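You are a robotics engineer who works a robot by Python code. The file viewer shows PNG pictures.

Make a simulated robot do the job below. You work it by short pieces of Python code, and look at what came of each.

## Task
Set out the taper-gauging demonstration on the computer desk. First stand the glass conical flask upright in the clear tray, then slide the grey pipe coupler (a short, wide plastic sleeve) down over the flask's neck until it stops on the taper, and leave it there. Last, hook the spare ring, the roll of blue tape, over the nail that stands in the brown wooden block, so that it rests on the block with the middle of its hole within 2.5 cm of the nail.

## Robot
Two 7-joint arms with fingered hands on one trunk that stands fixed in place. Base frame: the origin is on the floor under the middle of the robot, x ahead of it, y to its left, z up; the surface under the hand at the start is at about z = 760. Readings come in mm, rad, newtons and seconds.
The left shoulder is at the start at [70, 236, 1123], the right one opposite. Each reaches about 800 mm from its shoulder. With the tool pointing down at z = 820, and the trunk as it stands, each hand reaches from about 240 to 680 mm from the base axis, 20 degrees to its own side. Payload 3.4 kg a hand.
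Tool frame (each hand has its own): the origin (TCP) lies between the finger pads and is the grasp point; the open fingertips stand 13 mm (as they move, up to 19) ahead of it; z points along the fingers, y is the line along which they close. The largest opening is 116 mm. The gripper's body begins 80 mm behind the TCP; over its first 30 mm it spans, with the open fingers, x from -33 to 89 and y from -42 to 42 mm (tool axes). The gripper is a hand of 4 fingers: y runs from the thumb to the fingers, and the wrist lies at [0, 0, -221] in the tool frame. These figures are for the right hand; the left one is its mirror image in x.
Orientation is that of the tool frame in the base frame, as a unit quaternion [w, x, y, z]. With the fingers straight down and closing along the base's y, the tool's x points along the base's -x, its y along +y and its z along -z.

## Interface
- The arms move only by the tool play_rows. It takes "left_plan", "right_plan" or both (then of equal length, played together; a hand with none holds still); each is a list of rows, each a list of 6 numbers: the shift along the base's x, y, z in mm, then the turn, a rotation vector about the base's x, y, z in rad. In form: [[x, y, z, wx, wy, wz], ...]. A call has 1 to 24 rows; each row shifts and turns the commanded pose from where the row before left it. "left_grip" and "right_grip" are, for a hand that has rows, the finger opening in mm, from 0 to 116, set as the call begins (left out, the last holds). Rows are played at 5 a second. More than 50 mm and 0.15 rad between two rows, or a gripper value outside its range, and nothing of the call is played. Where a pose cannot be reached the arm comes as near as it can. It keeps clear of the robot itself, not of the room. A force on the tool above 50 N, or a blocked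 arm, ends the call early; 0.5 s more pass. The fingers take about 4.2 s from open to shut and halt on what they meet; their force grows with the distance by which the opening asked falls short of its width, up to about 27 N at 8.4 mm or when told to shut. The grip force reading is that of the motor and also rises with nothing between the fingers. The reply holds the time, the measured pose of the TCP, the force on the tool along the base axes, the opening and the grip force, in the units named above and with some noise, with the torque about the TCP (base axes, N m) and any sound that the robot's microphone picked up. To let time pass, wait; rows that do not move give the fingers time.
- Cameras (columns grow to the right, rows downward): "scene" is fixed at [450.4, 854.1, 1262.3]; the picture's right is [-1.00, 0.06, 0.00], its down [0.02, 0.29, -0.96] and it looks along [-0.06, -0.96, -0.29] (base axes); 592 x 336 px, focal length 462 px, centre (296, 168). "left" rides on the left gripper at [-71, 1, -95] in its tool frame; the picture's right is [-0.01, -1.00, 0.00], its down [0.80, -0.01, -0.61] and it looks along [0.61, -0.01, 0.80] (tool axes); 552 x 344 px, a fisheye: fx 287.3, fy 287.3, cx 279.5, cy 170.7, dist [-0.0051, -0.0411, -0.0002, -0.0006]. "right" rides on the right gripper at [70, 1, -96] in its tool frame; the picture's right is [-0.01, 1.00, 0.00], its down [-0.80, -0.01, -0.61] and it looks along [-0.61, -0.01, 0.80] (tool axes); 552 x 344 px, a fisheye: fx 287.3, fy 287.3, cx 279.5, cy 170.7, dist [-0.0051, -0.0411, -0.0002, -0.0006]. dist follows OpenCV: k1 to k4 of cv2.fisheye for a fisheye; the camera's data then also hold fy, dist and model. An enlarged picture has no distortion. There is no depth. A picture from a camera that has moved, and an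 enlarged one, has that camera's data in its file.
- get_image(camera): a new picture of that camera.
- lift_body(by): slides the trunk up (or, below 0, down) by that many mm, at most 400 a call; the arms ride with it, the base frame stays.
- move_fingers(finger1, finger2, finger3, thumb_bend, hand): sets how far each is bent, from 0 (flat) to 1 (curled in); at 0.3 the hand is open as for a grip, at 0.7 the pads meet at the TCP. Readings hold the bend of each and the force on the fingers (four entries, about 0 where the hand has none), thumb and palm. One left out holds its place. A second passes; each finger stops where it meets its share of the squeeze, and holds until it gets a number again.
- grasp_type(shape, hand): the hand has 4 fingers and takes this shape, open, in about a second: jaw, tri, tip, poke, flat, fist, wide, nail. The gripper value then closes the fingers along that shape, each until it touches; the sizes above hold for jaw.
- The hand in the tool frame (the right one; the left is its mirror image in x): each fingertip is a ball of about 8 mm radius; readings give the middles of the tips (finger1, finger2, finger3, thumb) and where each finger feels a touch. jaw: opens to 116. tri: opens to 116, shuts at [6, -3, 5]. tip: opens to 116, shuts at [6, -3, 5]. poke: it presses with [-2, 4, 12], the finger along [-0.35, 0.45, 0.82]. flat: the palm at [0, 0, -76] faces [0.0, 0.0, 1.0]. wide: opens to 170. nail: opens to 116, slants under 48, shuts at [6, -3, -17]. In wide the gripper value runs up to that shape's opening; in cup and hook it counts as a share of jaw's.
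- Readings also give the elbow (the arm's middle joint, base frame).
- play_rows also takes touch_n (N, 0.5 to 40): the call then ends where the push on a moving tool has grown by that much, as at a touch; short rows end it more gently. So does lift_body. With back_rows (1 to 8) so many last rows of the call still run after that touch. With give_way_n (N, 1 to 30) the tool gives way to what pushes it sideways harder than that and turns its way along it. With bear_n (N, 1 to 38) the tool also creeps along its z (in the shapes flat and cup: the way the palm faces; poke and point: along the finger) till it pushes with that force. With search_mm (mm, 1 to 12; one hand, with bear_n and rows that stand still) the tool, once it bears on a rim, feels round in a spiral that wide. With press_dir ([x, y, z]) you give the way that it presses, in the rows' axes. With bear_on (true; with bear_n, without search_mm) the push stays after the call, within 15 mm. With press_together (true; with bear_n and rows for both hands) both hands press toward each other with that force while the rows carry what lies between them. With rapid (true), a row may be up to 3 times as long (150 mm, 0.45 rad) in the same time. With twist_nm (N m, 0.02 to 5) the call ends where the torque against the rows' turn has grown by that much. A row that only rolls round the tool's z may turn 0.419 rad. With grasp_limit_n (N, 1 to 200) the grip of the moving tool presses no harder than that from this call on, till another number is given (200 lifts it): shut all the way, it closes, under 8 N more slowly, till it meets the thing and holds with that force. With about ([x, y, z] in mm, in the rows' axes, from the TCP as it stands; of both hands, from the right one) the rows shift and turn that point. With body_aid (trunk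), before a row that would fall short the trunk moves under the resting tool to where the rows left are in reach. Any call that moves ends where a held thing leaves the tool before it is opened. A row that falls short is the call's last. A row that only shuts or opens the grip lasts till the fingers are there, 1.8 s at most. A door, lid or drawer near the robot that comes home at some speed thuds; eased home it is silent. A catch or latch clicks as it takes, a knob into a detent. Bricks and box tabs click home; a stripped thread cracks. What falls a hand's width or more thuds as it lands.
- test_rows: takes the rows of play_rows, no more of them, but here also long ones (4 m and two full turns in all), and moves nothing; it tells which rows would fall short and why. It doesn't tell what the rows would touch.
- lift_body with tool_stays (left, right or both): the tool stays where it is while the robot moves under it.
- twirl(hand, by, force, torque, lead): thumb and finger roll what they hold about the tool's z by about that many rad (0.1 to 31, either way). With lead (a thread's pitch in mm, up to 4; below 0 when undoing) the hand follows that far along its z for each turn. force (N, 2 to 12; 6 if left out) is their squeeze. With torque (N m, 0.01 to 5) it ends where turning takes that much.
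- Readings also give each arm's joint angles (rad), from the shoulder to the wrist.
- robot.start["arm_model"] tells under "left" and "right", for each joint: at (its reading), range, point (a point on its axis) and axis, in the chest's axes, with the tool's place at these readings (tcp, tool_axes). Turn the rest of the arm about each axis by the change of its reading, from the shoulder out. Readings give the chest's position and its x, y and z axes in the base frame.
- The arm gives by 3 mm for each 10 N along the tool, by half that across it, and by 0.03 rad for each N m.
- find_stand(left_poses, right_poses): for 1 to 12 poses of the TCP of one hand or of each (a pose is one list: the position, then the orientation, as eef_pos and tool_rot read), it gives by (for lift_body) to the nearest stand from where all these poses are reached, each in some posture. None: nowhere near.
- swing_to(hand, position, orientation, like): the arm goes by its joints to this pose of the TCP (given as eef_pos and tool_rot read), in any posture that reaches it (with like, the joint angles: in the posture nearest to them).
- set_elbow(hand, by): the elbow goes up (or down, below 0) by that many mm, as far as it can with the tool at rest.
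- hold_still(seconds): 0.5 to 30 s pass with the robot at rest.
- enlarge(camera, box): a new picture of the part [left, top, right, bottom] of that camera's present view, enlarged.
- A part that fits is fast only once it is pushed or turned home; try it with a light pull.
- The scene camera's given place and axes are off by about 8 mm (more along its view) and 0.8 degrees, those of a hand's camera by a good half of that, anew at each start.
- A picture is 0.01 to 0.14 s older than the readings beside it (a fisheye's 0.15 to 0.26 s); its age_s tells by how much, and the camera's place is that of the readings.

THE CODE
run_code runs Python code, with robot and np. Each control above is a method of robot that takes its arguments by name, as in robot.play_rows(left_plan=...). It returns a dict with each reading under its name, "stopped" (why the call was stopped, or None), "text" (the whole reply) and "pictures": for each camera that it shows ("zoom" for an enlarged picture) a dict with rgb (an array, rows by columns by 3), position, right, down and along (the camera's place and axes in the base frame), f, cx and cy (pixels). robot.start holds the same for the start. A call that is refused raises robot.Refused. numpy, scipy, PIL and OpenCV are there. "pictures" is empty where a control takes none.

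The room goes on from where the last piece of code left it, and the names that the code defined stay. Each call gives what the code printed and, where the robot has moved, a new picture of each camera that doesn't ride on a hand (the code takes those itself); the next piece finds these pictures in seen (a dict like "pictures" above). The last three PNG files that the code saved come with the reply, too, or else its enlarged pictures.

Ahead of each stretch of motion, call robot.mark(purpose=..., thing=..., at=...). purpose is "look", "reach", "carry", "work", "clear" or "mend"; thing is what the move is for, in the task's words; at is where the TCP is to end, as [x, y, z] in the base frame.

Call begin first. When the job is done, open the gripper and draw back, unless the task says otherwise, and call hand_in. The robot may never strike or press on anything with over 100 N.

Request:
begin()

```text
The code runs in /workdir/runs/start0.
t: 0.0
left_eef_pos: [469.8, -68.6, 1079.9]
left_tool_rot: [0.0, 0.0, 1.0, 0.001]
left_wrist_force: [-0.2, 0.5, -0.2]
left_ft_torque: [-0.03, -0.01, 0.0]
left_gripper_width: 115.8
left_grasp_force: 0.1
left_shape: jaw
left_bend: [0.3, 0.3, 0.3, 0.3]
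left_finger forces: [0.1, 0.0, 0.0, 0.1, 0.0, 0.1]
left_fingertips: [[-18.3, 65.6, 5.0], [18.1, 65.2, 5.4], [19.2, -65.8, 5.0], [-18.8, -65.8, 4.7]]
left_joint angles: [2.037, -0.065, -1.639, 1.03, -1.119, 1.724, -0.456]
left_elbow: [313.7, 192.6, 1244.4]
right_eef_pos: [329.3, -465.1, 1112.6]
right_tool_rot: [0.0, -0.001, 1.0, 0.001]
right_wrist_force: [0.0, 0.2, -0.2]
right_ft_torque: [0.02, 0.01, 0.01]
right_gripper_width: 115.7
right_grasp_force: 0.1
right_shape: jaw
right_bend: [0.3, 0.3, 0.3, 0.3]
right_finger forces: [0.1, 0.0, 0.0, 0.1, 0.0, 0.0]
right_fingertips: [[18.9, 65.9, 5.6], [-19.2, 66.0, 5.1], [-19.7, -65.8, 5.2], [18.7, -66.0, 4.9]]
right_joint angles: [0.426, 2.258, -0.232, 1.806, -0.902, 1.669, 1.609]
right_elbow: [25.5, -454.1, 1288.8]
trunk travel left (down, up): [-630.0, 310.0]
chest position: [2.2, -2.5, 1122.8]
chest axes: [[1.0, 0.0002, -0.0021], [-0.0002, 1.0, 0.0018], [0.0021, -0.0018, 1.0]]
at 0 s; pictures: scene
```

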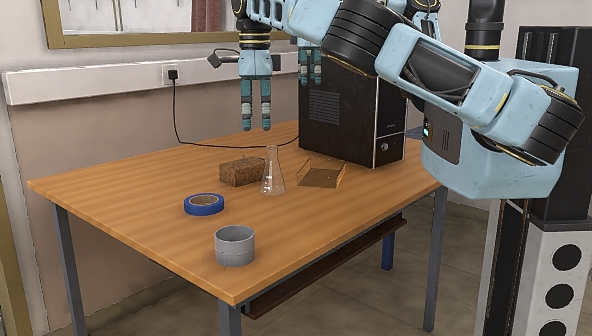

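```python
from PIL import Image
import json
print(robot.start.keys())
def save(p,name,s=1):
    im=Image.fromarray(p['rgb'])
    if s!=1: im=im.resize((im.width*s,im.height*s),Image.LANCZOS)
    im.save(name)
def info(p): return {k:v for k,v in p.items() if k!='rgb'}
S0=robot.start['pictures']['scene'];print(info(S0))
r=robot.enlarge(camera='scene',box=[170,120,370,280]);Z0=r['pictures']['zoom'];print(info(Z0),Z0['rgb'].shape);save(Z0,'z0.png')
L0=robot.get_image(camera='left')['pictures']['left'];R0=robot.get_image(camera='right')['pictures']['right']
print(info(L0));print(info(R0));save(L0,'l0.png',2);save(R0,'r0.png',2)
print(robot.start['arm_model'])
```

```text
dict_keys(['stopped', 'text', 't', 'left_eef_pos', 'left_tool_rot', 'left_wrist_force', 'left_ft_torque', 'left_gripper_width', 'left_grasp_force', 'left_shape', 'left_bend', 'left_finger forces', 'left_fingertips', 'left_joint angles', 'left_elbow', 'right_eef_pos', 'right_tool_rot', 'right_wrist_force', 'right_ft_torque', 'right_gripper_width', 'right_grasp_force', 'right_shape', 'right_bend', 'right_finger forces', 'right_fingertips', 'right_joint angles', 'right_elbow', 'trunk travel left (down, up)', 'chest position', 'chest axes', 'pictures', 'arm_model'])
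{'position': array([ 450.4,  854.1, 1262.3]), 'right': array([-0.998 ,  0.0636,  0.    ]), 'down': array([ 0.0184,  0.2893, -0.957 ]), 'along': array([-0.0609, -0.9551, -0.2899]), 'f': 461.6, 'cx': 296.0, 'cy': 168.0, 'age_s': 0.128}
{'position': array([ 450.4,  854.1, 1262.3]), 'right': array([-0.998 ,  0.0636,  0.    ]), 'down': array([ 0.0184,  0.2893, -0.957 ]), 'along': array([-0.0609, -0.9551, -0.2899]), 'f': 969.3, 'cx': 350.6, 'cy': 100.8, 'age_s': 0.128} (336, 592, 3)
{'position': array([ 543.5,  -68.2, 1174.7]), 'right': array([ 0.0099, -0.9999, -0.0022]), 'down': array([-0.7947, -0.0092,  0.6069]), 'along': array([-0.6069, -0.0043, -0.7948]), 'f': 287.3, 'cx': 279.5, 'cy': 170.7, 'fy': 287.3, 'dist': array([-0.0051, -0.0411, -0.0002, -0.0006]), 'model': 'fisheye', 'age_s': 0.17}
{'position': array([ 260.9, -464.9, 1209.5]), 'right': array([ 0.0072,  1.    , -0.001 ]), 'down': array([ 0.7949, -0.0051,  0.6067]), 'along': array([ 0.6067, -0.0052, -0.7949]), 'f': 287.3, 'cx': 279.5, 'cy': 170.7, 'fy': 287.3, 'dist': array([-0.0051, -0.0411, -0.0002, -0.0006]), 'model': 'fisheye', 'age_s': 0.201}
{'left': {'at': [2.0375, -0.0644, -1.63869, 1.02957, -1.11963, 1.72473, -0.45518], 'range': [[-1.15192, 2.96706], [-0.40143, 2.56563], [-2.56563, 2.56563], [0.03491, 2.51327], [-2.86234, 2.86234], [-2.00713, 2.00713], [-3.00197, 3.00197]], 'point': [[67.6, 171.2, -0.1], [67.6, 238.1, -0.2], [140.7, 232.9, 36.8], [310.4, 192.2, 120.6], [374.9, 119.3, 148.3], [464.9, -63.6, 180.7], [465.1, -63.8, 125.8]], 'axis': [[0.0, -1.0, 0.0018], [-0.4519, 0.0016, 0.8921], [-0.8902, 0.0635, -0.451], [0.4547, 0.066, -0.8882], [-0.4358, 0.8862, -0.1572], [0.8973, 0.4415, 0.0012], [-0.0029, 0.0031, 1.0]], 'slides': [False, False, False, False, False, False, False], 'tcp': [465.5, -64.3, -40.7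], 'tool_axes': [[-1.0, -0.0022, -0.0029], [-0.0022, 1.0, -0.0031], [0.0029, -0.0031, -1.0]]}, 'right': {'at': [0.42516, 2.25828, -0.23143, 1.80624, -0.90181, 1.66819, 1.60884], 'range': [[-1.15192, 2.96706], [-0.40143, 2.56563], [-2.56563, 2.56563], [0.03491, 2.51327], [-2.86234, 2.86234], [-2.00713, 2.00713], [-3.00197, 3.00197]], 'point': [[67.6, -167.1, 0.5], [67.6, -234.0, 0.7], [46.1, -297.4, 48.2], [23.2, -449.3, 165.9], [118.8, -468.0, 193.5], [324.0, -460.0, 214.2], [324.2, -460.1, 159.2]], 'axis': [[0.0, -1.0, 0.0018], [-0.9101, -0.0008, -0.4145], [-0.263, -0.7718, 0.5789], [-0.1031, 0.6191, 0.7785], [0.9942, 0.039, 0.1006], [-0.0388, 0.9992, -0.0031], [0.0035, -0.003, -1.0]], 'slides': [False, False, False, False, False, False, False], 'tcp': [324.8, -460.6, -7.2], 'tool_axes': [[-1.0, -0.0008, -0.0035], [-0.0007, 1.0, -0.003], [0.0035, -0.003, -1.0]]}}
at 0 s; pictures: z0.png, l0.png, r0.png
```

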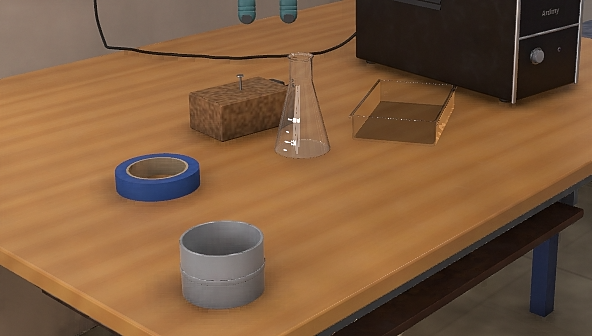

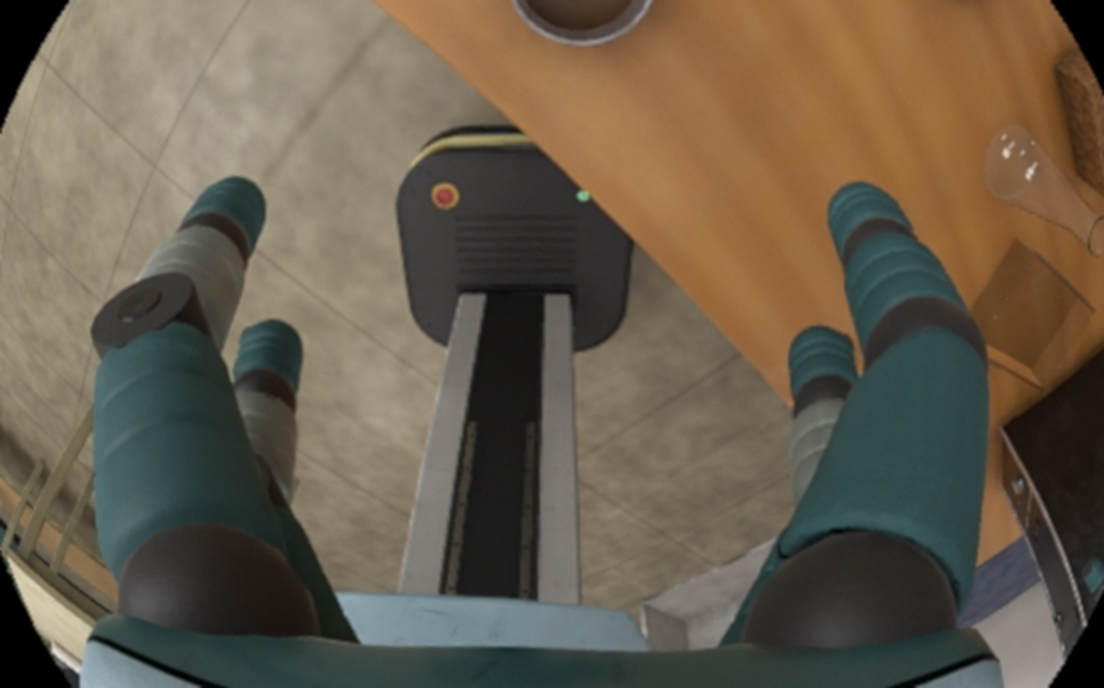

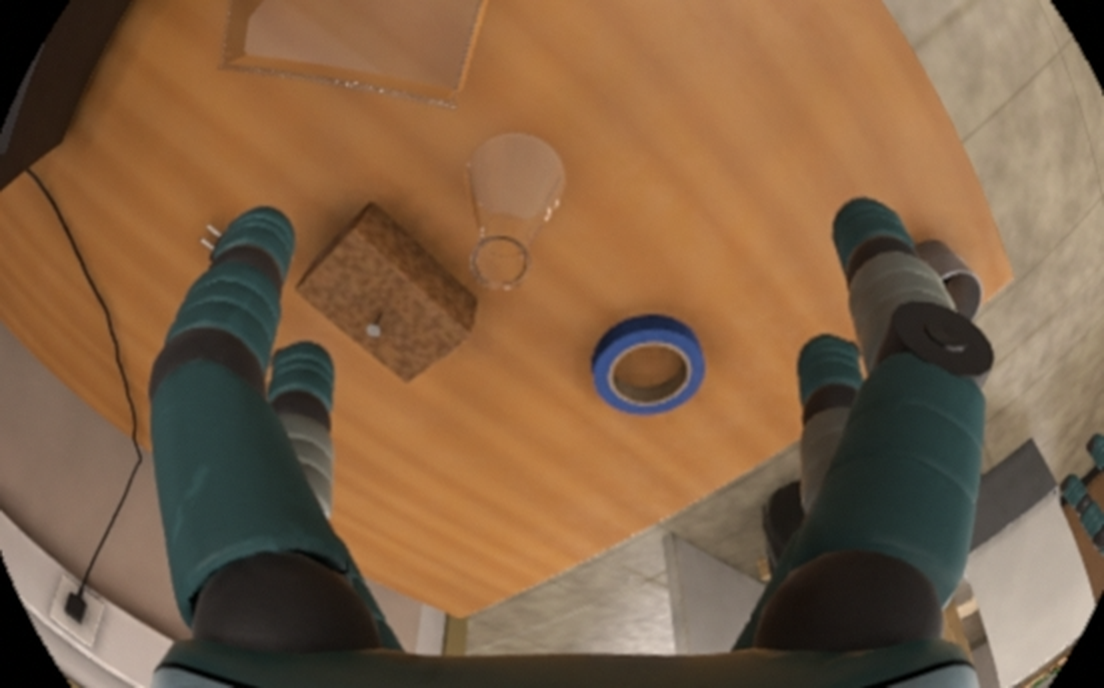

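```python
import cv2
def ray(p,u,v):
    x=(u-p['cx'])/p['f'];y=(v-p['cy'])/p.get('fy',p['f'])
    if p.get('model')=='fisheye':
        td=np.hypot(x,y);k=p['dist'];t=td
        for _ in range(30):
            t-= (t*(1+k[0]*t**2+k[1]*t**4+k[2]*t**6+k[3]*t**8)-td)/(1+3*k[0]*t**2+5*k[1]*t**4+7*k[2]*t**6+9*k[3]*t**8)
        s=np.sin(t)/max(td,1e-9);d=np.array([x*s,y*s,np.cos(t)])
    else: d=np.array([x,y,1.])
    d=d[0]*np.array(p['right'])+d[1]*np.array(p['down'])+d[2]*np.array(p['along'])
    return np.array(p['position'],float),d/np.linalg.norm(d)
def onz(p,u,v,z=760):
    o,d=ray(p,u,v);return o+d*(z-o[2])/d[2]
def proj(p,P):
    P=np.atleast_2d(P)-np.array(p['position']);x=P@np.array(p['right']);y=P@np.array(p['down']);z=P@np.array(p['along'])
    if p.get('model')=='fisheye':
        r=np.hypot(x,y);t=np.arctan2(r,z);k=p['dist'];td=t*(1+k[0]*t**2+k[1]*t**4+k[2]*t**6+k[3]*t**8)
        return np.c_[p['cx']+p['f']*td*x/r,p['cy']+p['fy']*td*y/r]
    return np.c_[p['cx']+p['f']*x/z,p['cy']+p.get('fy',p['f'])*y/z]
def tri(*obs):
    A=np.zeros((3,3));b=np.zeros(3);rs=[ray(*o) for o in obs]
    for o,d in rs:
        M=np.eye(3)-np.outer(d,d);A+=M;b+=M@o
    P=np.linalg.solve(A,b)
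    return P.round(1),[round(float(np.linalg.norm(np.cross(P-o,d))),1) for o,d in rs]
def zoom(cam,box,name,s=2):
    p=robot.enlarge(camera=cam,box=box)['pictures']['zoom'];save(p,name,s);print(name,p['rgb'].shape,info(p));return p
Z1=zoom('scene',[210,135,315,200],'z1.png')
Z2=zoom('scene',[275,145,365,196],'z2.png')
Z3=zoom('scene',[160,185,305,270],'z3.png')
```

```text
z1.png (336, 592, 3) {'position': array([ 450.4,  854.1, 1262.3]), 'right': array([-0.998 ,  0.0636,  0.    ]), 'down': array([ 0.0184,  0.2893, -0.957 ]), 'along': array([-0.0609, -0.9551, -0.2899]), 'f': 2386.0, 'cx': 469.2, 'cy': 170.6, 'age_s': 0.128}
z2.png (336, 592, 3) {'position': array([ 450.4,  854.1, 1262.3]), 'right': array([-0.998 ,  0.0636,  0.    ]), 'down': array([ 0.0184,  0.2893, -0.957 ]), 'along': array([-0.0609, -0.9551, -0.2899]), 'f': 3036.1, 'cx': 138.1, 'cy': 151.6, 'age_s': 0.128}
z3.png (336, 592, 3) {'position': array([ 450.4,  854.1, 1262.3]), 'right': array([-0.998 ,  0.0636,  0.    ]), 'down': array([ 0.0184,  0.2893, -0.957 ]), 'along': array([-0.0609, -0.9551, -0.2899]), 'f': 1824.6, 'cx': 547.0, 'cy': -67.2, 'age_s': 0.128}
at 0 s; pictures: z1.png, z2.png, z3.png
```

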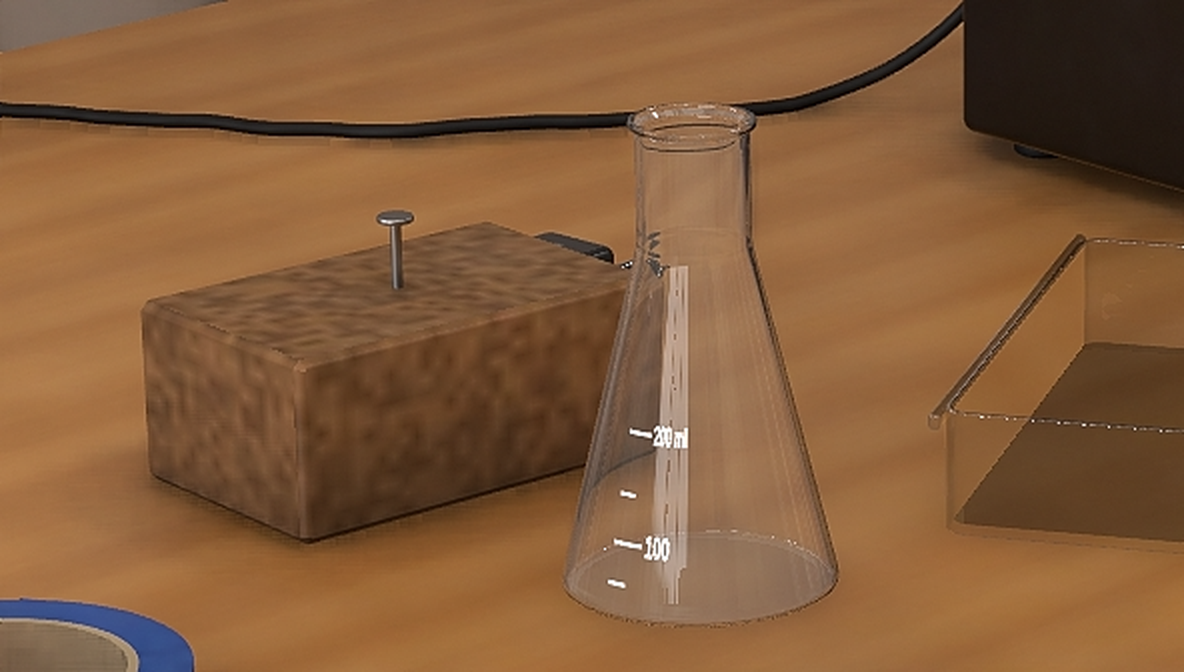

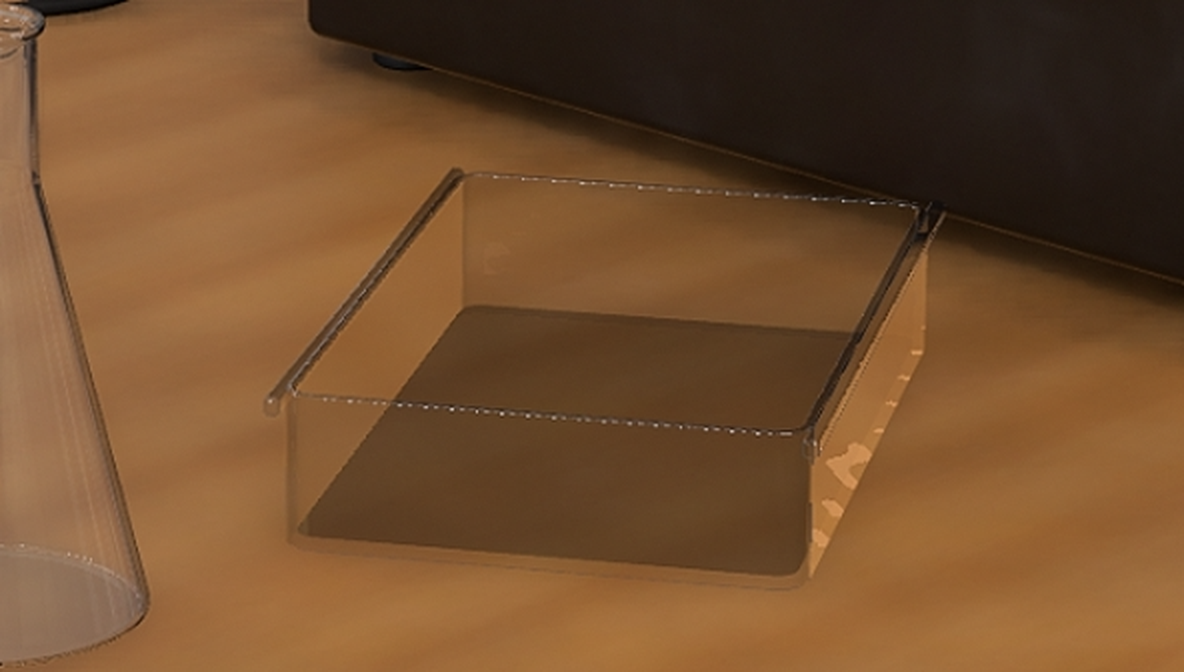

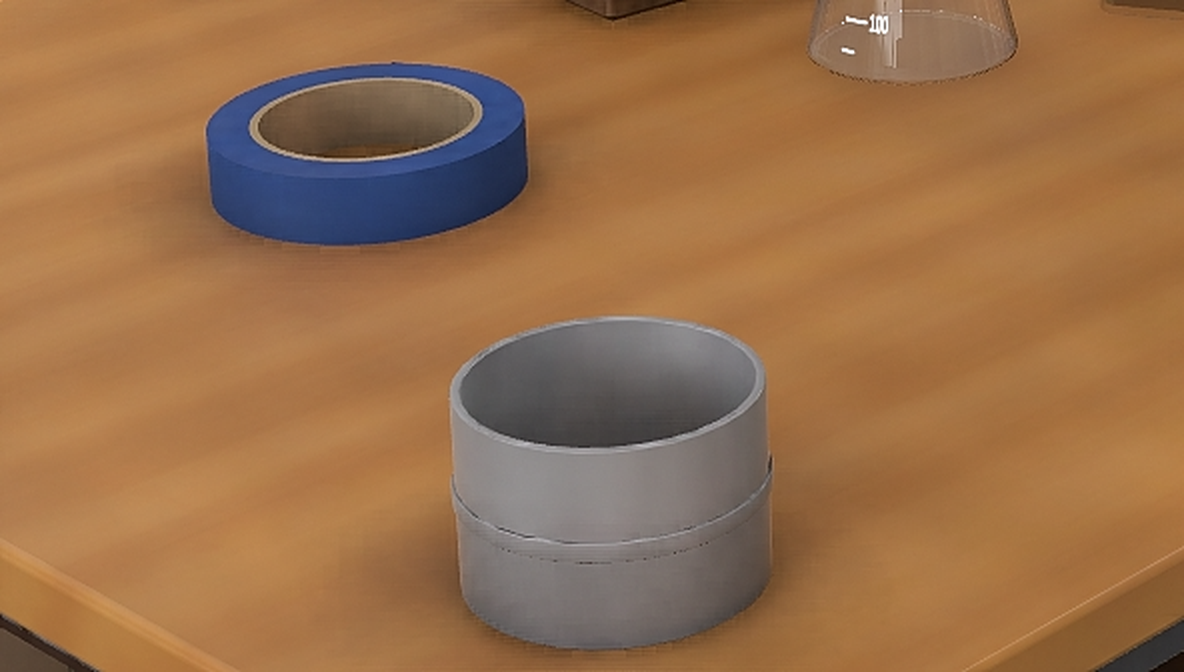

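```python
RZ1=zoom('right',[130,50,330,200],'rz1.png')
RZ2=zoom('right',[90,0,270,110],'rz2.png')
RZ3=zoom('right',[260,140,390,225],'rz3.png')
```

```text
rz1.png (552, 552, 3) {'position': array([ 260.9, -464.9, 1209.5]), 'right': array([ 0.0072,  1.    , -0.001 ]), 'down': array([ 0.7949, -0.0051,  0.6067]), 'along': array([ 0.6067, -0.0052, -0.7949]), 'f': 678.0, 'cx': 423.1, 'cy': 408.3, 'age_s': 0.201}
rz2.png (552, 552, 3) {'position': array([ 260.9, -464.9, 1209.5]), 'right': array([ 0.0072,  1.    , -0.001 ]), 'down': array([ 0.7949, -0.0051,  0.6067]), 'along': array([ 0.6067, -0.0052, -0.7949]), 'f': 587.0, 'cx': 571.6, 'cy': 596.2, 'age_s': 0.201}
rz3.png (552, 552, 3) {'position': array([ 260.9, -464.9, 1209.5]), 'right': array([ 0.0072,  1.    , -0.001 ]), 'down': array([ 0.7949, -0.0051,  0.6067]), 'along': array([ 0.6067, -0.0052, -0.7949]), 'f': 1149.7, 'cx': 78.9, 'cy': 224.8, 'age_s': 0.201}
at 0 s; pictures: rz1.png, rz2.png, rz3.png
```

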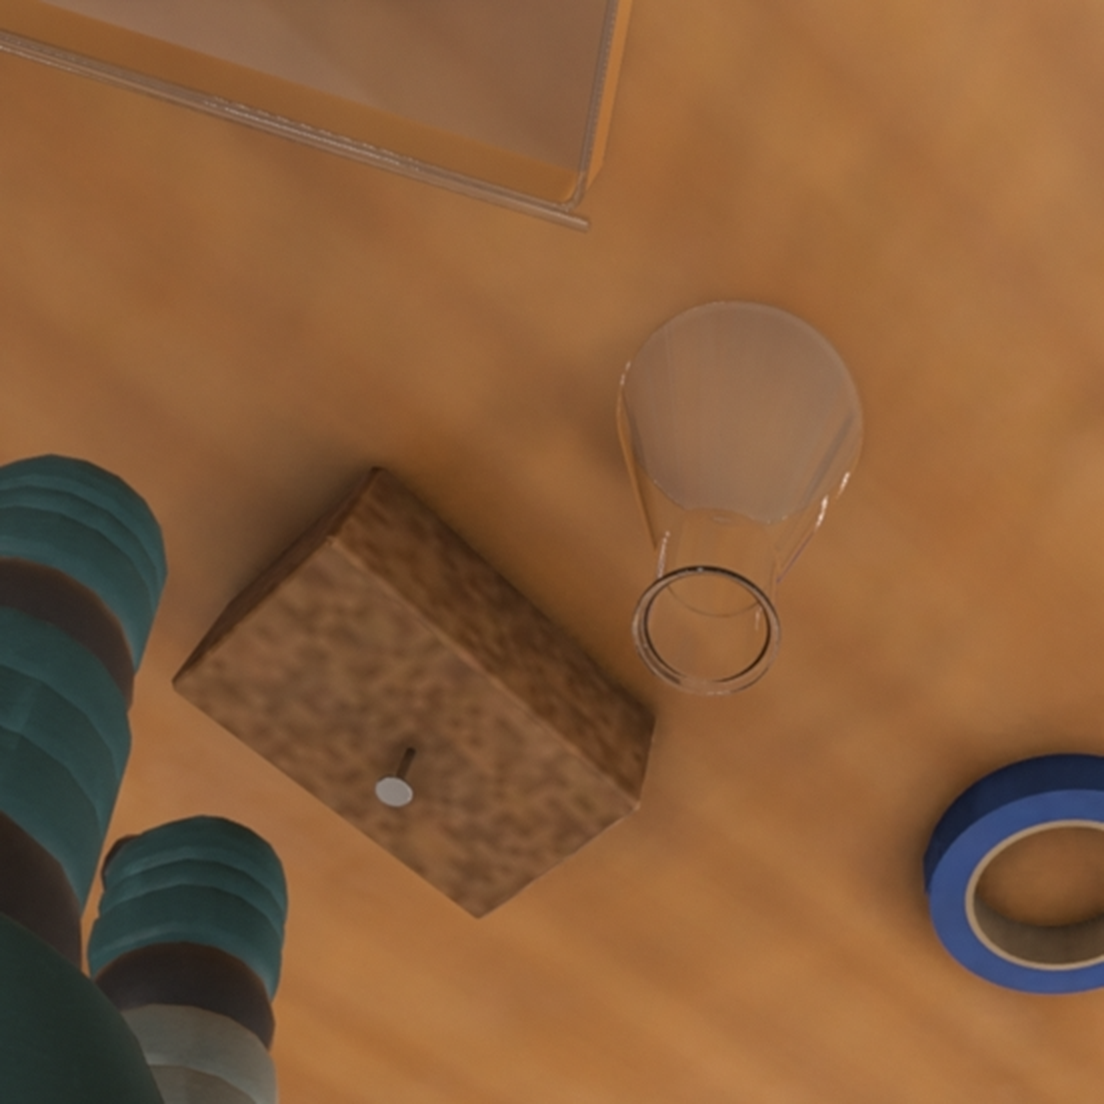

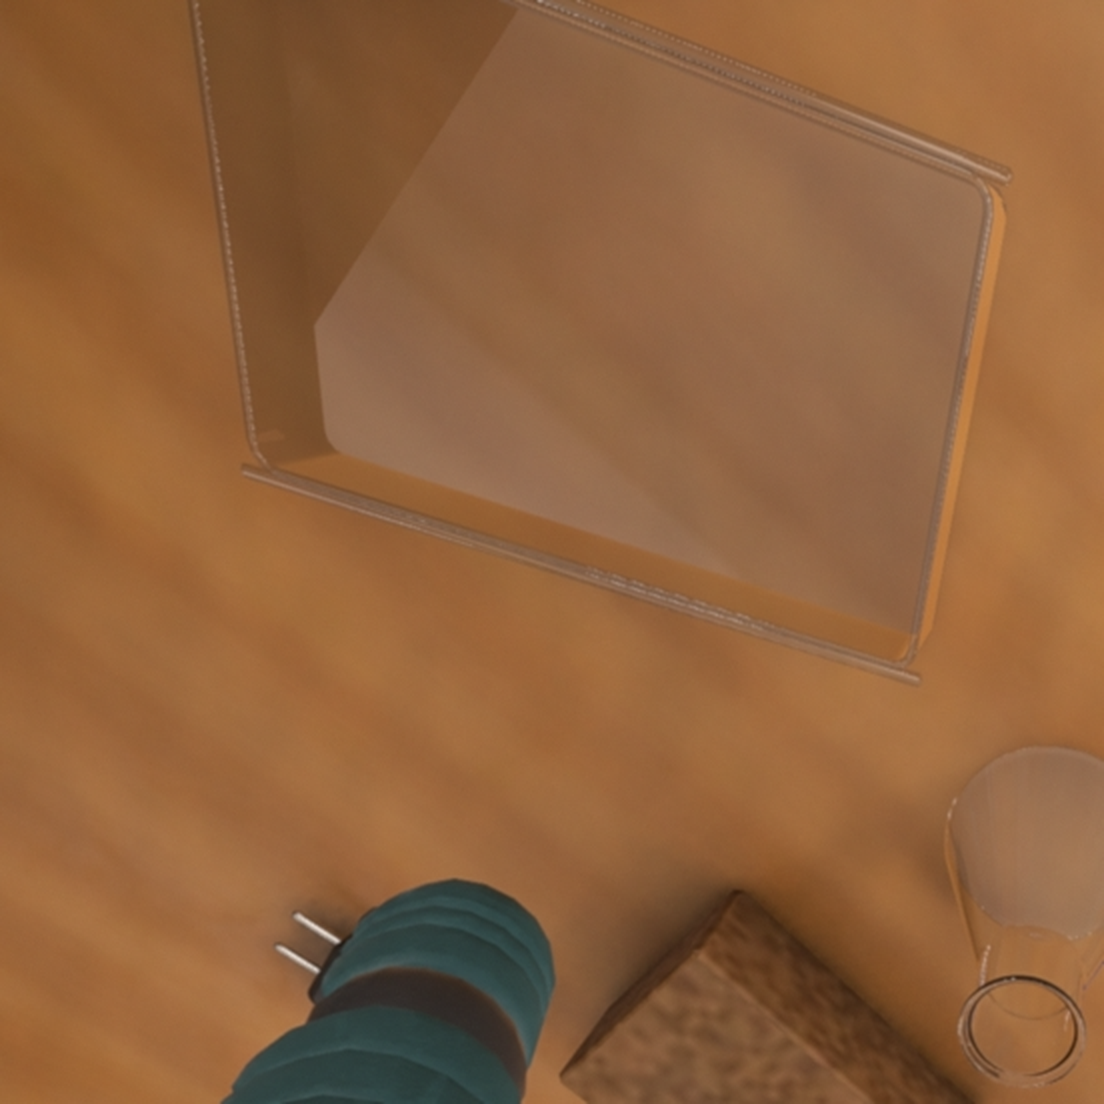

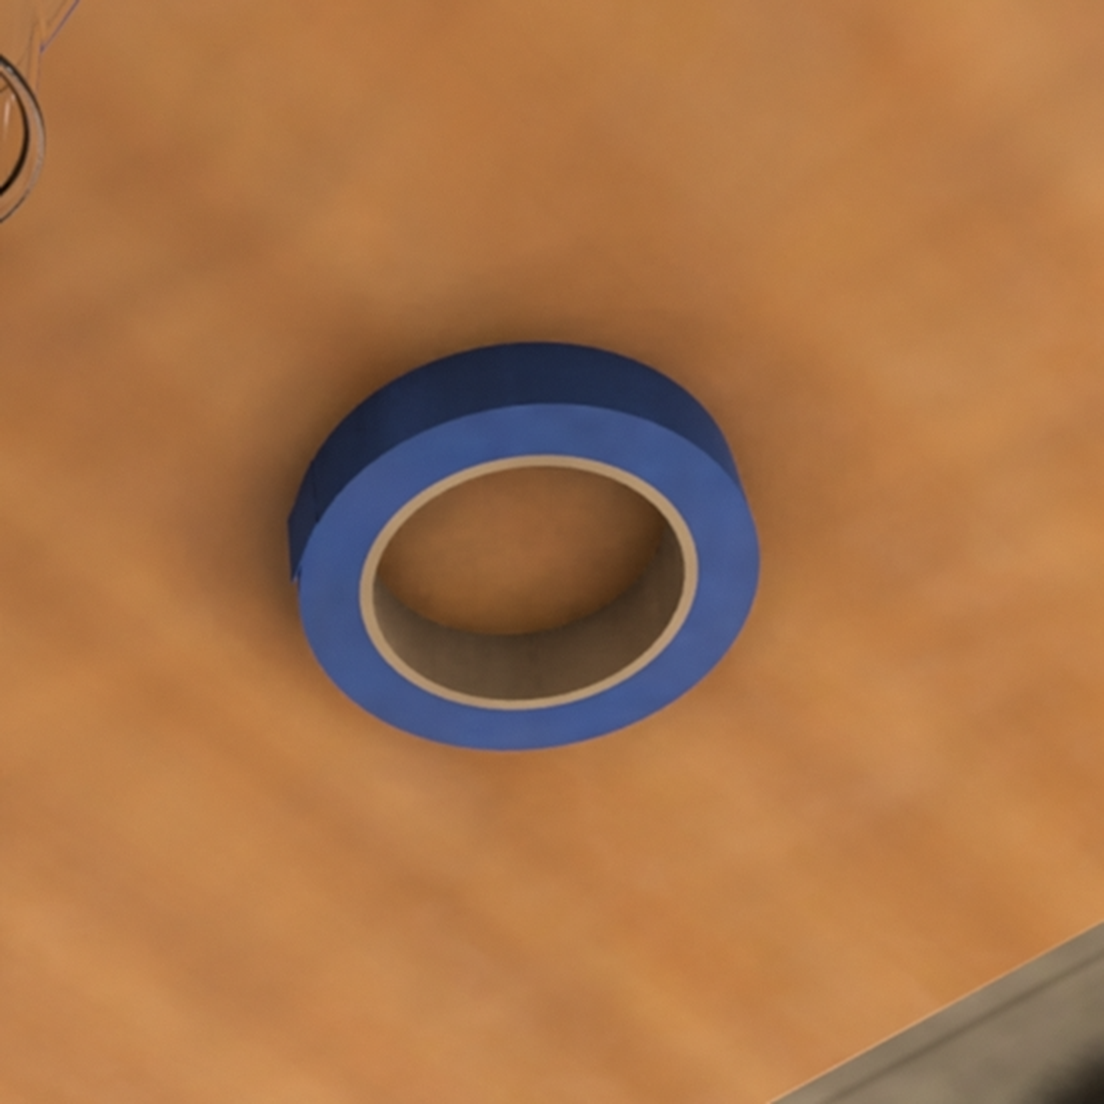

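```python
LZ1=zoom('left',[230,0,350,50],'lz1.png')
LZ2=zoom('left',[470,30,552,150],'lz2.png')
LZ3=zoom('left',[460,100,552,260],'lz3.png')
def h(p,u,v): return (p,(u+.5)/2-.5,(v+.5)/2-.5)
def h(p,u,v): return (p,u/2,v/2)
print('flask top',tri(h(Z1,692,122),h(RZ1,706,630)))
print('flask base',tri(h(Z1,701,578),h(RZ1,740,414)))
print('nail head',tri(h(Z1,395,217),h(RZ1,394,791)))
print('nail base',tri(h(Z1,398,288),h(RZ1,411,749)))
print('block c1',tri(h(Z1,300,368),h(RZ1,638,806)))
print('block c2',tri(h(Z1,144,303),h(RZ1,479,917)))
print('block c3',tri(h(Z1,488,222),h(RZ1,174,684)))
print('block b1',tri(h(Z1,305,541),h(RZ1,655,718)))
print('tray rod1',tri(h(Z2,270,408),h(RZ2,919,680)))
print('tray rod2',tri(h(Z2,458,172),h(RZ2,243,470)))
print('tray rod3',tri(h(Z2,812,448),h(RZ2,1011,178)))
print('tape top',tri(h(Z3,366,119),h(RZ3,529,581)))
```

```text
lz1.png (552, 552, 3) {'position': array([ 543.5,  -68.2, 1174.7]), 'right': array([ 0.0099, -0.9999, -0.0022]), 'down': array([-0.7947, -0.0092,  0.6069]), 'along': array([-0.6069, -0.0043, -0.7948]), 'f': 1127.4, 'cx': 225.6, 'cy': 923.8, 'age_s': 0.17}
lz2.png (552, 552, 3) {'position': array([ 543.5,  -68.2, 1174.7]), 'right': array([ 0.0099, -0.9999, -0.0022]), 'down': array([-0.7947, -0.0092,  0.6069]), 'along': array([-0.6069, -0.0043, -0.7948]), 'f': 268.2, 'cx': -23.3, 'cy': 574.9, 'age_s': 0.17}
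lz3.png (552, 552, 3) {'position': array([ 543.5,  -68.2, 1174.7]), 'right': array([ 0.0099, -0.9999, -0.0022]), 'down': array([-0.7947, -0.0092,  0.6069]), 'along': array([-0.6069, -0.0043, -0.7948]), 'f': 563.2, 'cx': -409.5, 'cy': 238.4, 'age_s': 0.17}
flask top (array([ 432. , -501.8,  916.5]), [4.8, 4.8])
flask base (array([ 431. , -502.3,  775.4]), [5.0, 5.0])
nail head (array([ 525.3, -615. ,  857.2]), [5.6, 5.6])
nail base (array([ 525. , -615.4,  833.7]), [5.6, 5.6])
block c1 (array([ 551.7, -541.5,  830.4]), [5.4, 5.4])
block c2 (array([ 604.3, -606.7,  831.6]), [6.7, 6.7])
block c3 (array([ 497.9, -686.9,  835.4]), [5.9, 5.9])
block b1 (array([ 551.8, -541.8,  774.7]), [5.8, 5.8])
tray rod1 (array([ 360.5, -538.1,  812.5]), [2.7, 2.7])
tray rod2 (array([ 299.5, -721.9,  819.8]), [1.2, 1.2])
tray rod3 (array([ 236.9, -499. ,  813.4]), [0.3, 0.3])
tape top (array([ 626.9, -379.6,  793.8]), [6.8, 6.8])
at 0 s; pictures: lz1.png, lz2.png, lz3.png
```

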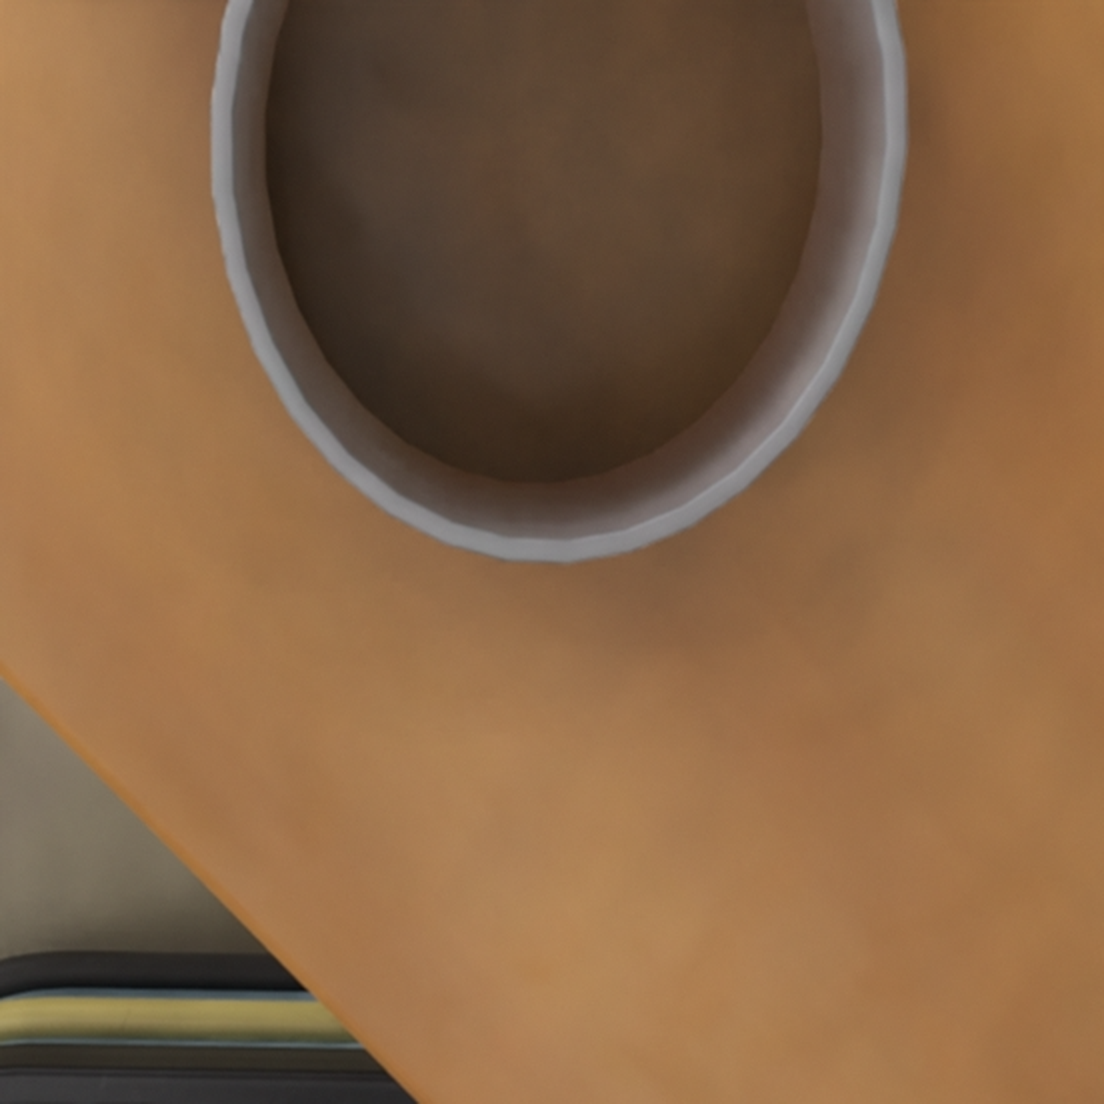

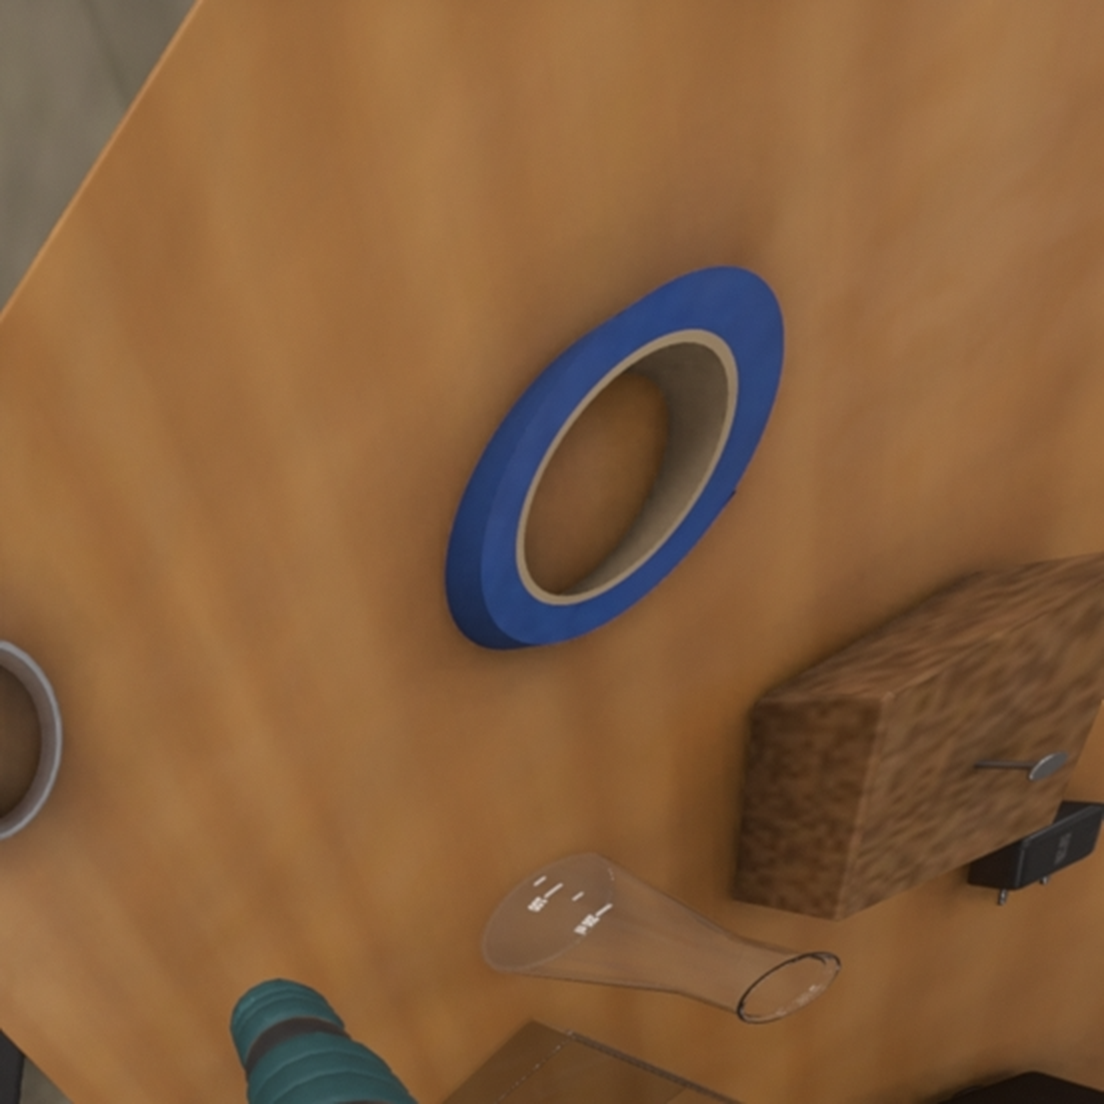

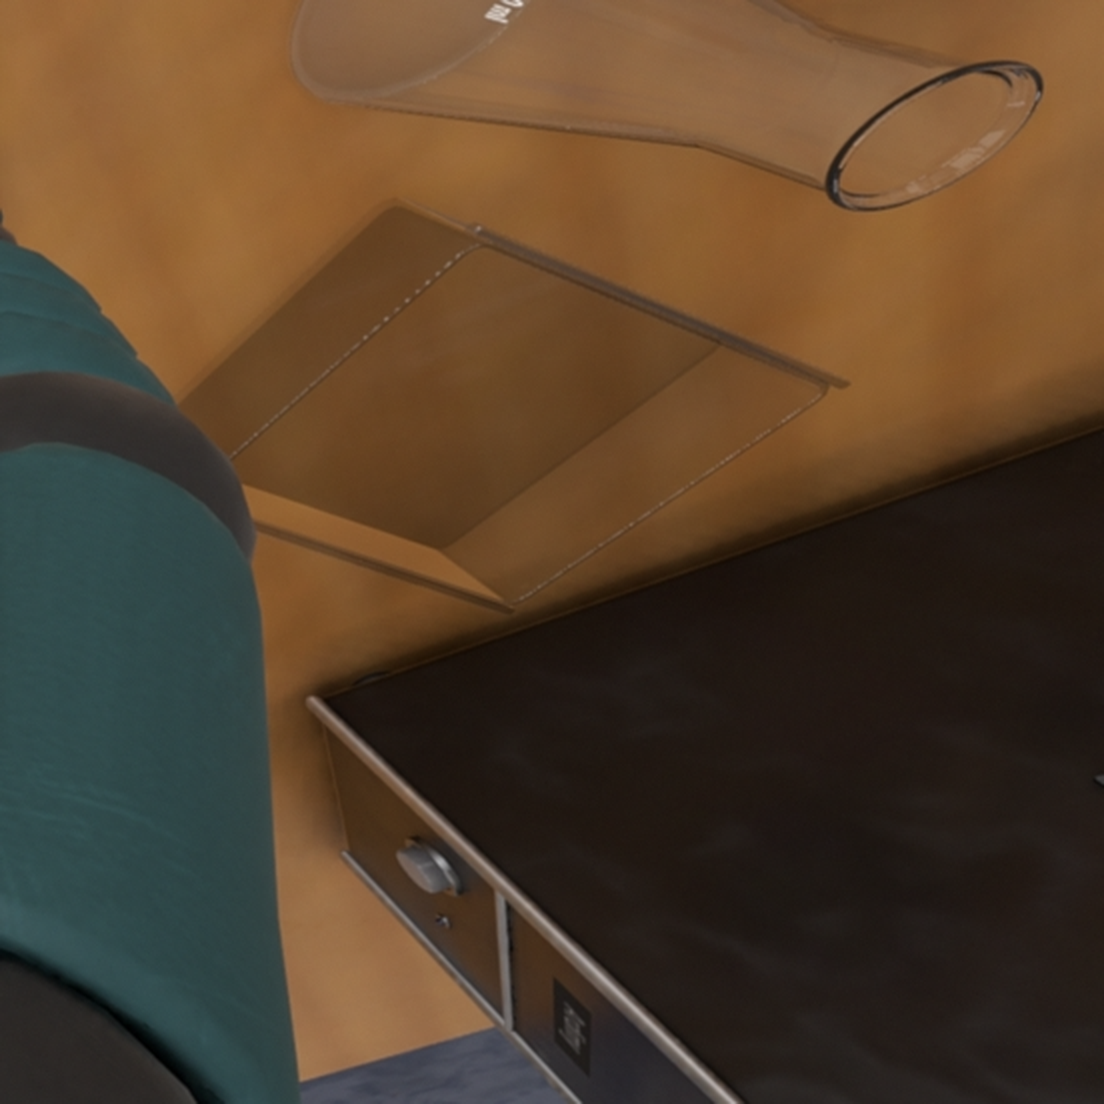

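```python
Z4=zoom('scene',[225,60,345,140],'z4.png')
Z5=zoom('scene',[280,30,440,180],'z5.png')
Z6=zoom('scene',[195,218,275,272],'z6.png')
from scipy.spatial.transform import Rotation as Rot
def Rq(q): return Rot.from_quat([q[1],q[2],q[3],q[0]])
def tips(r,hand): return Rq(r[hand+'_tool_rot']).apply(np.array(r[hand+'_fingertips']))+np.array(r[hand+'_eef_pos'])
for hd in ['left','right']:
    T=tips(robot.start,hd);print(T.round(1));print((proj(Z4,T)*2).round())
print(proj(L0,tips(robot.start,'left'))*2);print(proj(R0,tips(robot.start,'right'))*2)
```

```text
z4.png (336, 592, 3) {'position': array([ 450.4,  854.1, 1262.3]), 'right': array([-0.998 ,  0.0636,  0.    ]), 'down': array([ 0.0184,  0.2893, -0.957 ]), 'along': array([-0.0609, -0.9551, -0.2899]), 'f': 1938.6, 'cx': 342.2, 'cy': 453.6, 'age_s': 0.128}
z5.png (336, 592, 3) {'position': array([ 450.4,  854.1, 1262.3]), 'right': array([-0.998 ,  0.0636,  0.    ]), 'down': array([ 0.0184,  0.2893, -0.957 ]), 'along': array([-0.0609, -0.9551, -0.2899]), 'f': 1033.9, 'cx': 152.6, 'cy': 309.1, 'age_s': 0.128}
z6.png (336, 592, 3) {'position': array([ 450.4,  854.1, 1262.3]), 'right': array([-0.998 ,  0.0636,  0.    ]), 'down': array([ 0.0184,  0.2893, -0.957 ]), 'along': array([-0.0609, -0.9551, -0.2899]), 'f': 2872.0, 'cx': 675.6, 'cy': -311.1, 'age_s': 0.128}
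[[ 488.1   -3.  1075. ]
 [ 451.7   -3.4 1074.6]
 [ 450.6 -134.4 1074.8]
 [ 488.6 -134.4 1075.1]]
[[274. 604.]
 [437. 603.]
 [439. 494.]
 [291. 494.]]
[[ 310.3 -399.2 1107.1]
 [ 348.4 -399.1 1107.6]
 [ 349.1 -530.8 1107.3]
 [ 310.7 -531.1 1107.6]]
[[871. 235.]
 [753. 235.]
 [721. 190.]
 [829. 188.]]
[[259.35089046 263.38112494]
 [300.69097698 387.2497973 ]
 [815.22520565 395.35043704]
 [859.54899863 267.34179682]]
[[862.62897408 234.88606809]
 [823.46129949 370.75037806]
 [301.65473561 374.73691254]
 [257.66679269 241.08976074]]
at 0 s; pictures: z4.png, z5.png, z6.png
```

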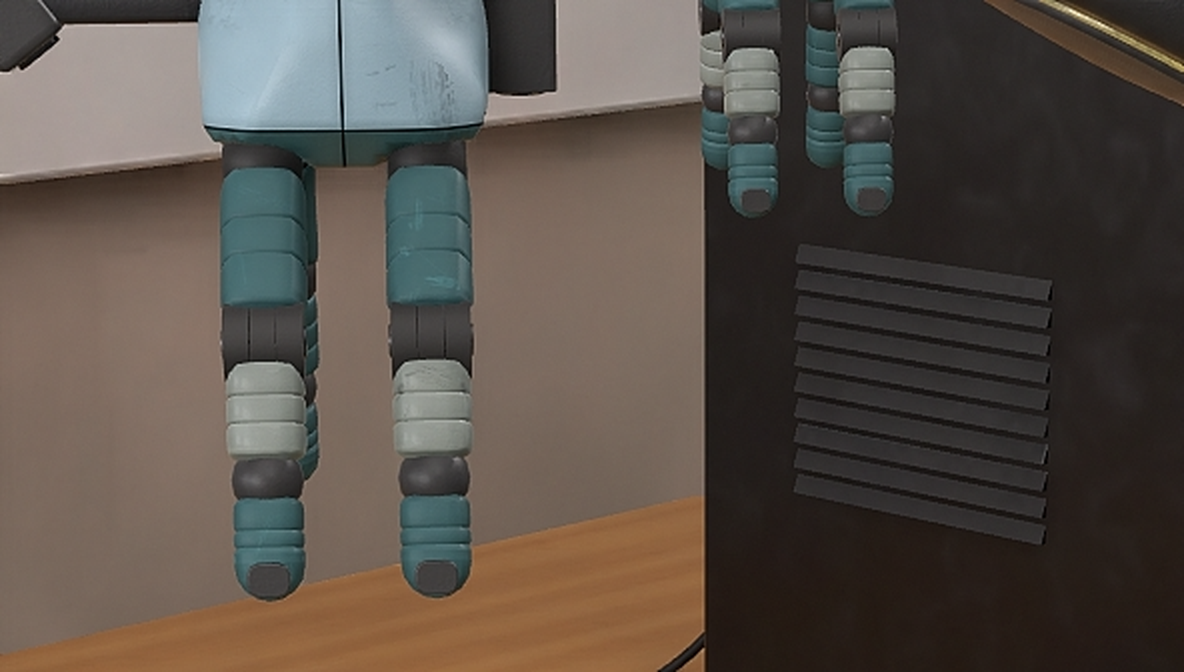

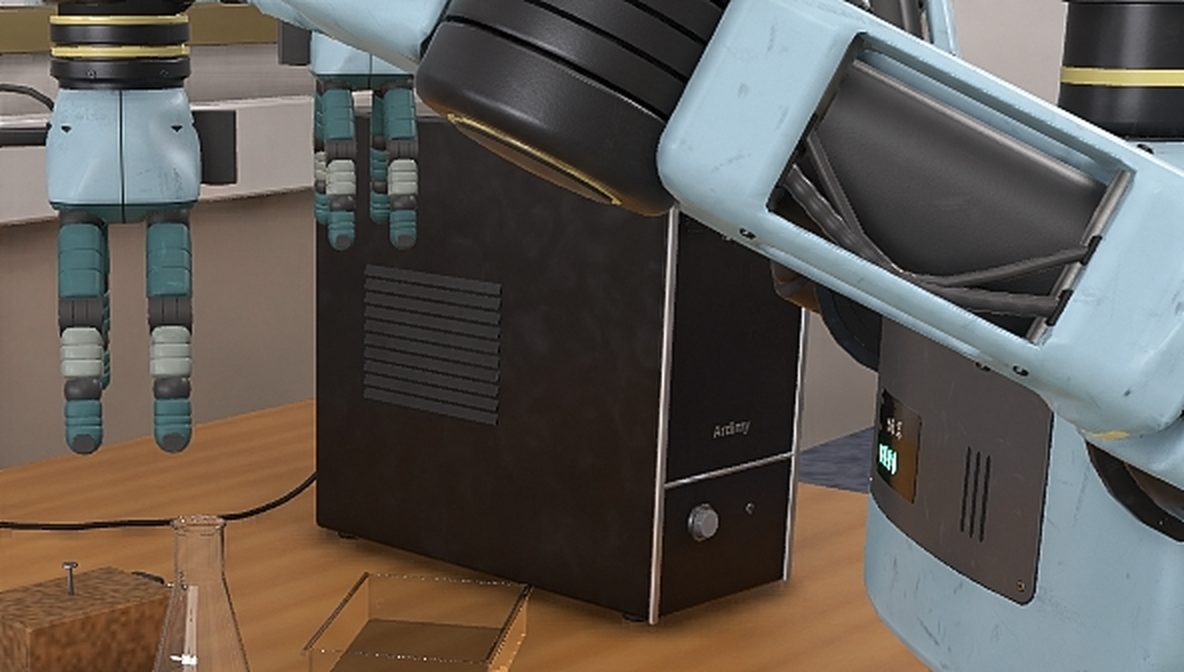

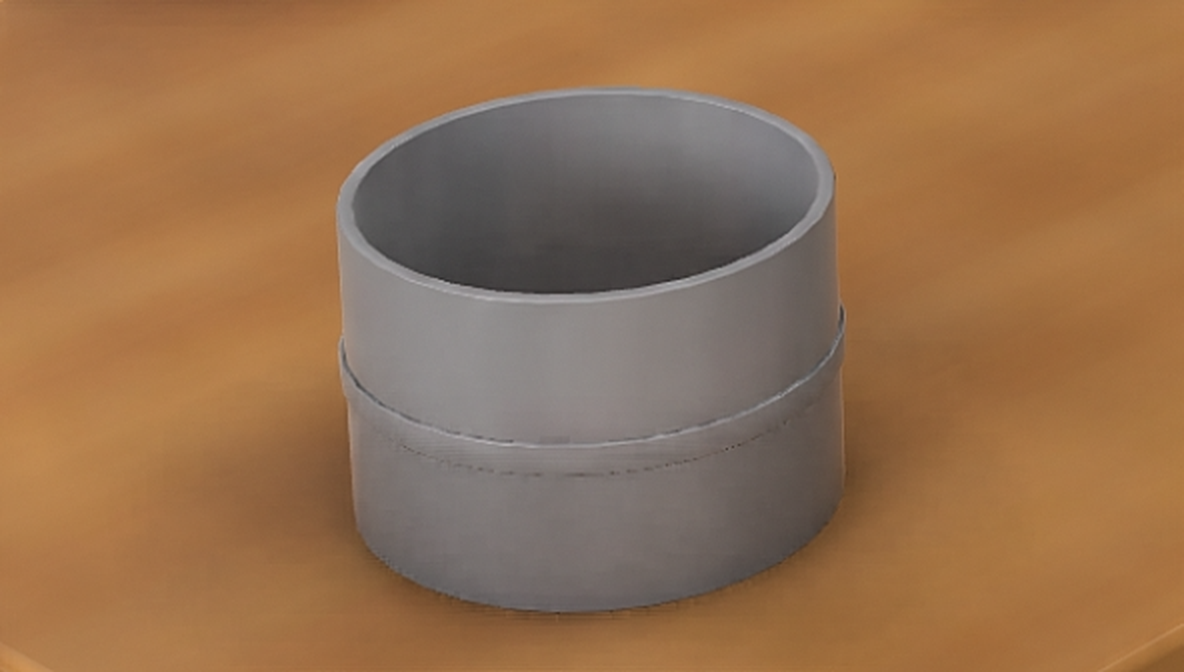

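```python
RZ4=zoom('right',[85,90,185,210],'rz4.png')
RZ5=zoom('right',[385,85,500,205],'rz5.png')
for p in (RZ4,RZ5): print((proj(p,tips(robot.start,'right'))*2).round())
```

```text
rz4.png (552, 552, 3) {'position': array([ 260.9, -464.9, 1209.5]), 'right': array([ 0.0072,  1.    , -0.001 ]), 'down': array([ 0.7949, -0.0051,  0.6067]), 'along': array([ 0.6067, -0.0052, -0.7949]), 'f': 1062.5, 'cx': 910.0, 'cy': 374.8, 'age_s': 0.201}
rz5.png (552, 552, 3) {'position': array([ 260.9, -464.9, 1209.5]), 'right': array([ 0.0072,  1.    , -0.001 ]), 'down': array([ 0.7949, -0.0051,  0.6067]), 'along': array([ 0.6067, -0.0052, -0.7949]), 'f': 833.4, 'cx': -322.5, 'cy': 380.8, 'age_s': 0.201}
[[3086.  305.]
 [2878.  867.]
 [ 795.  882.]
 [ 568.  333.]]
[[  348.   413.]
 [  185.   854.]
 [-1449.   866.]
 [-1627.   435.]]
at 0 s; pictures: rz4.png, rz5.png
```

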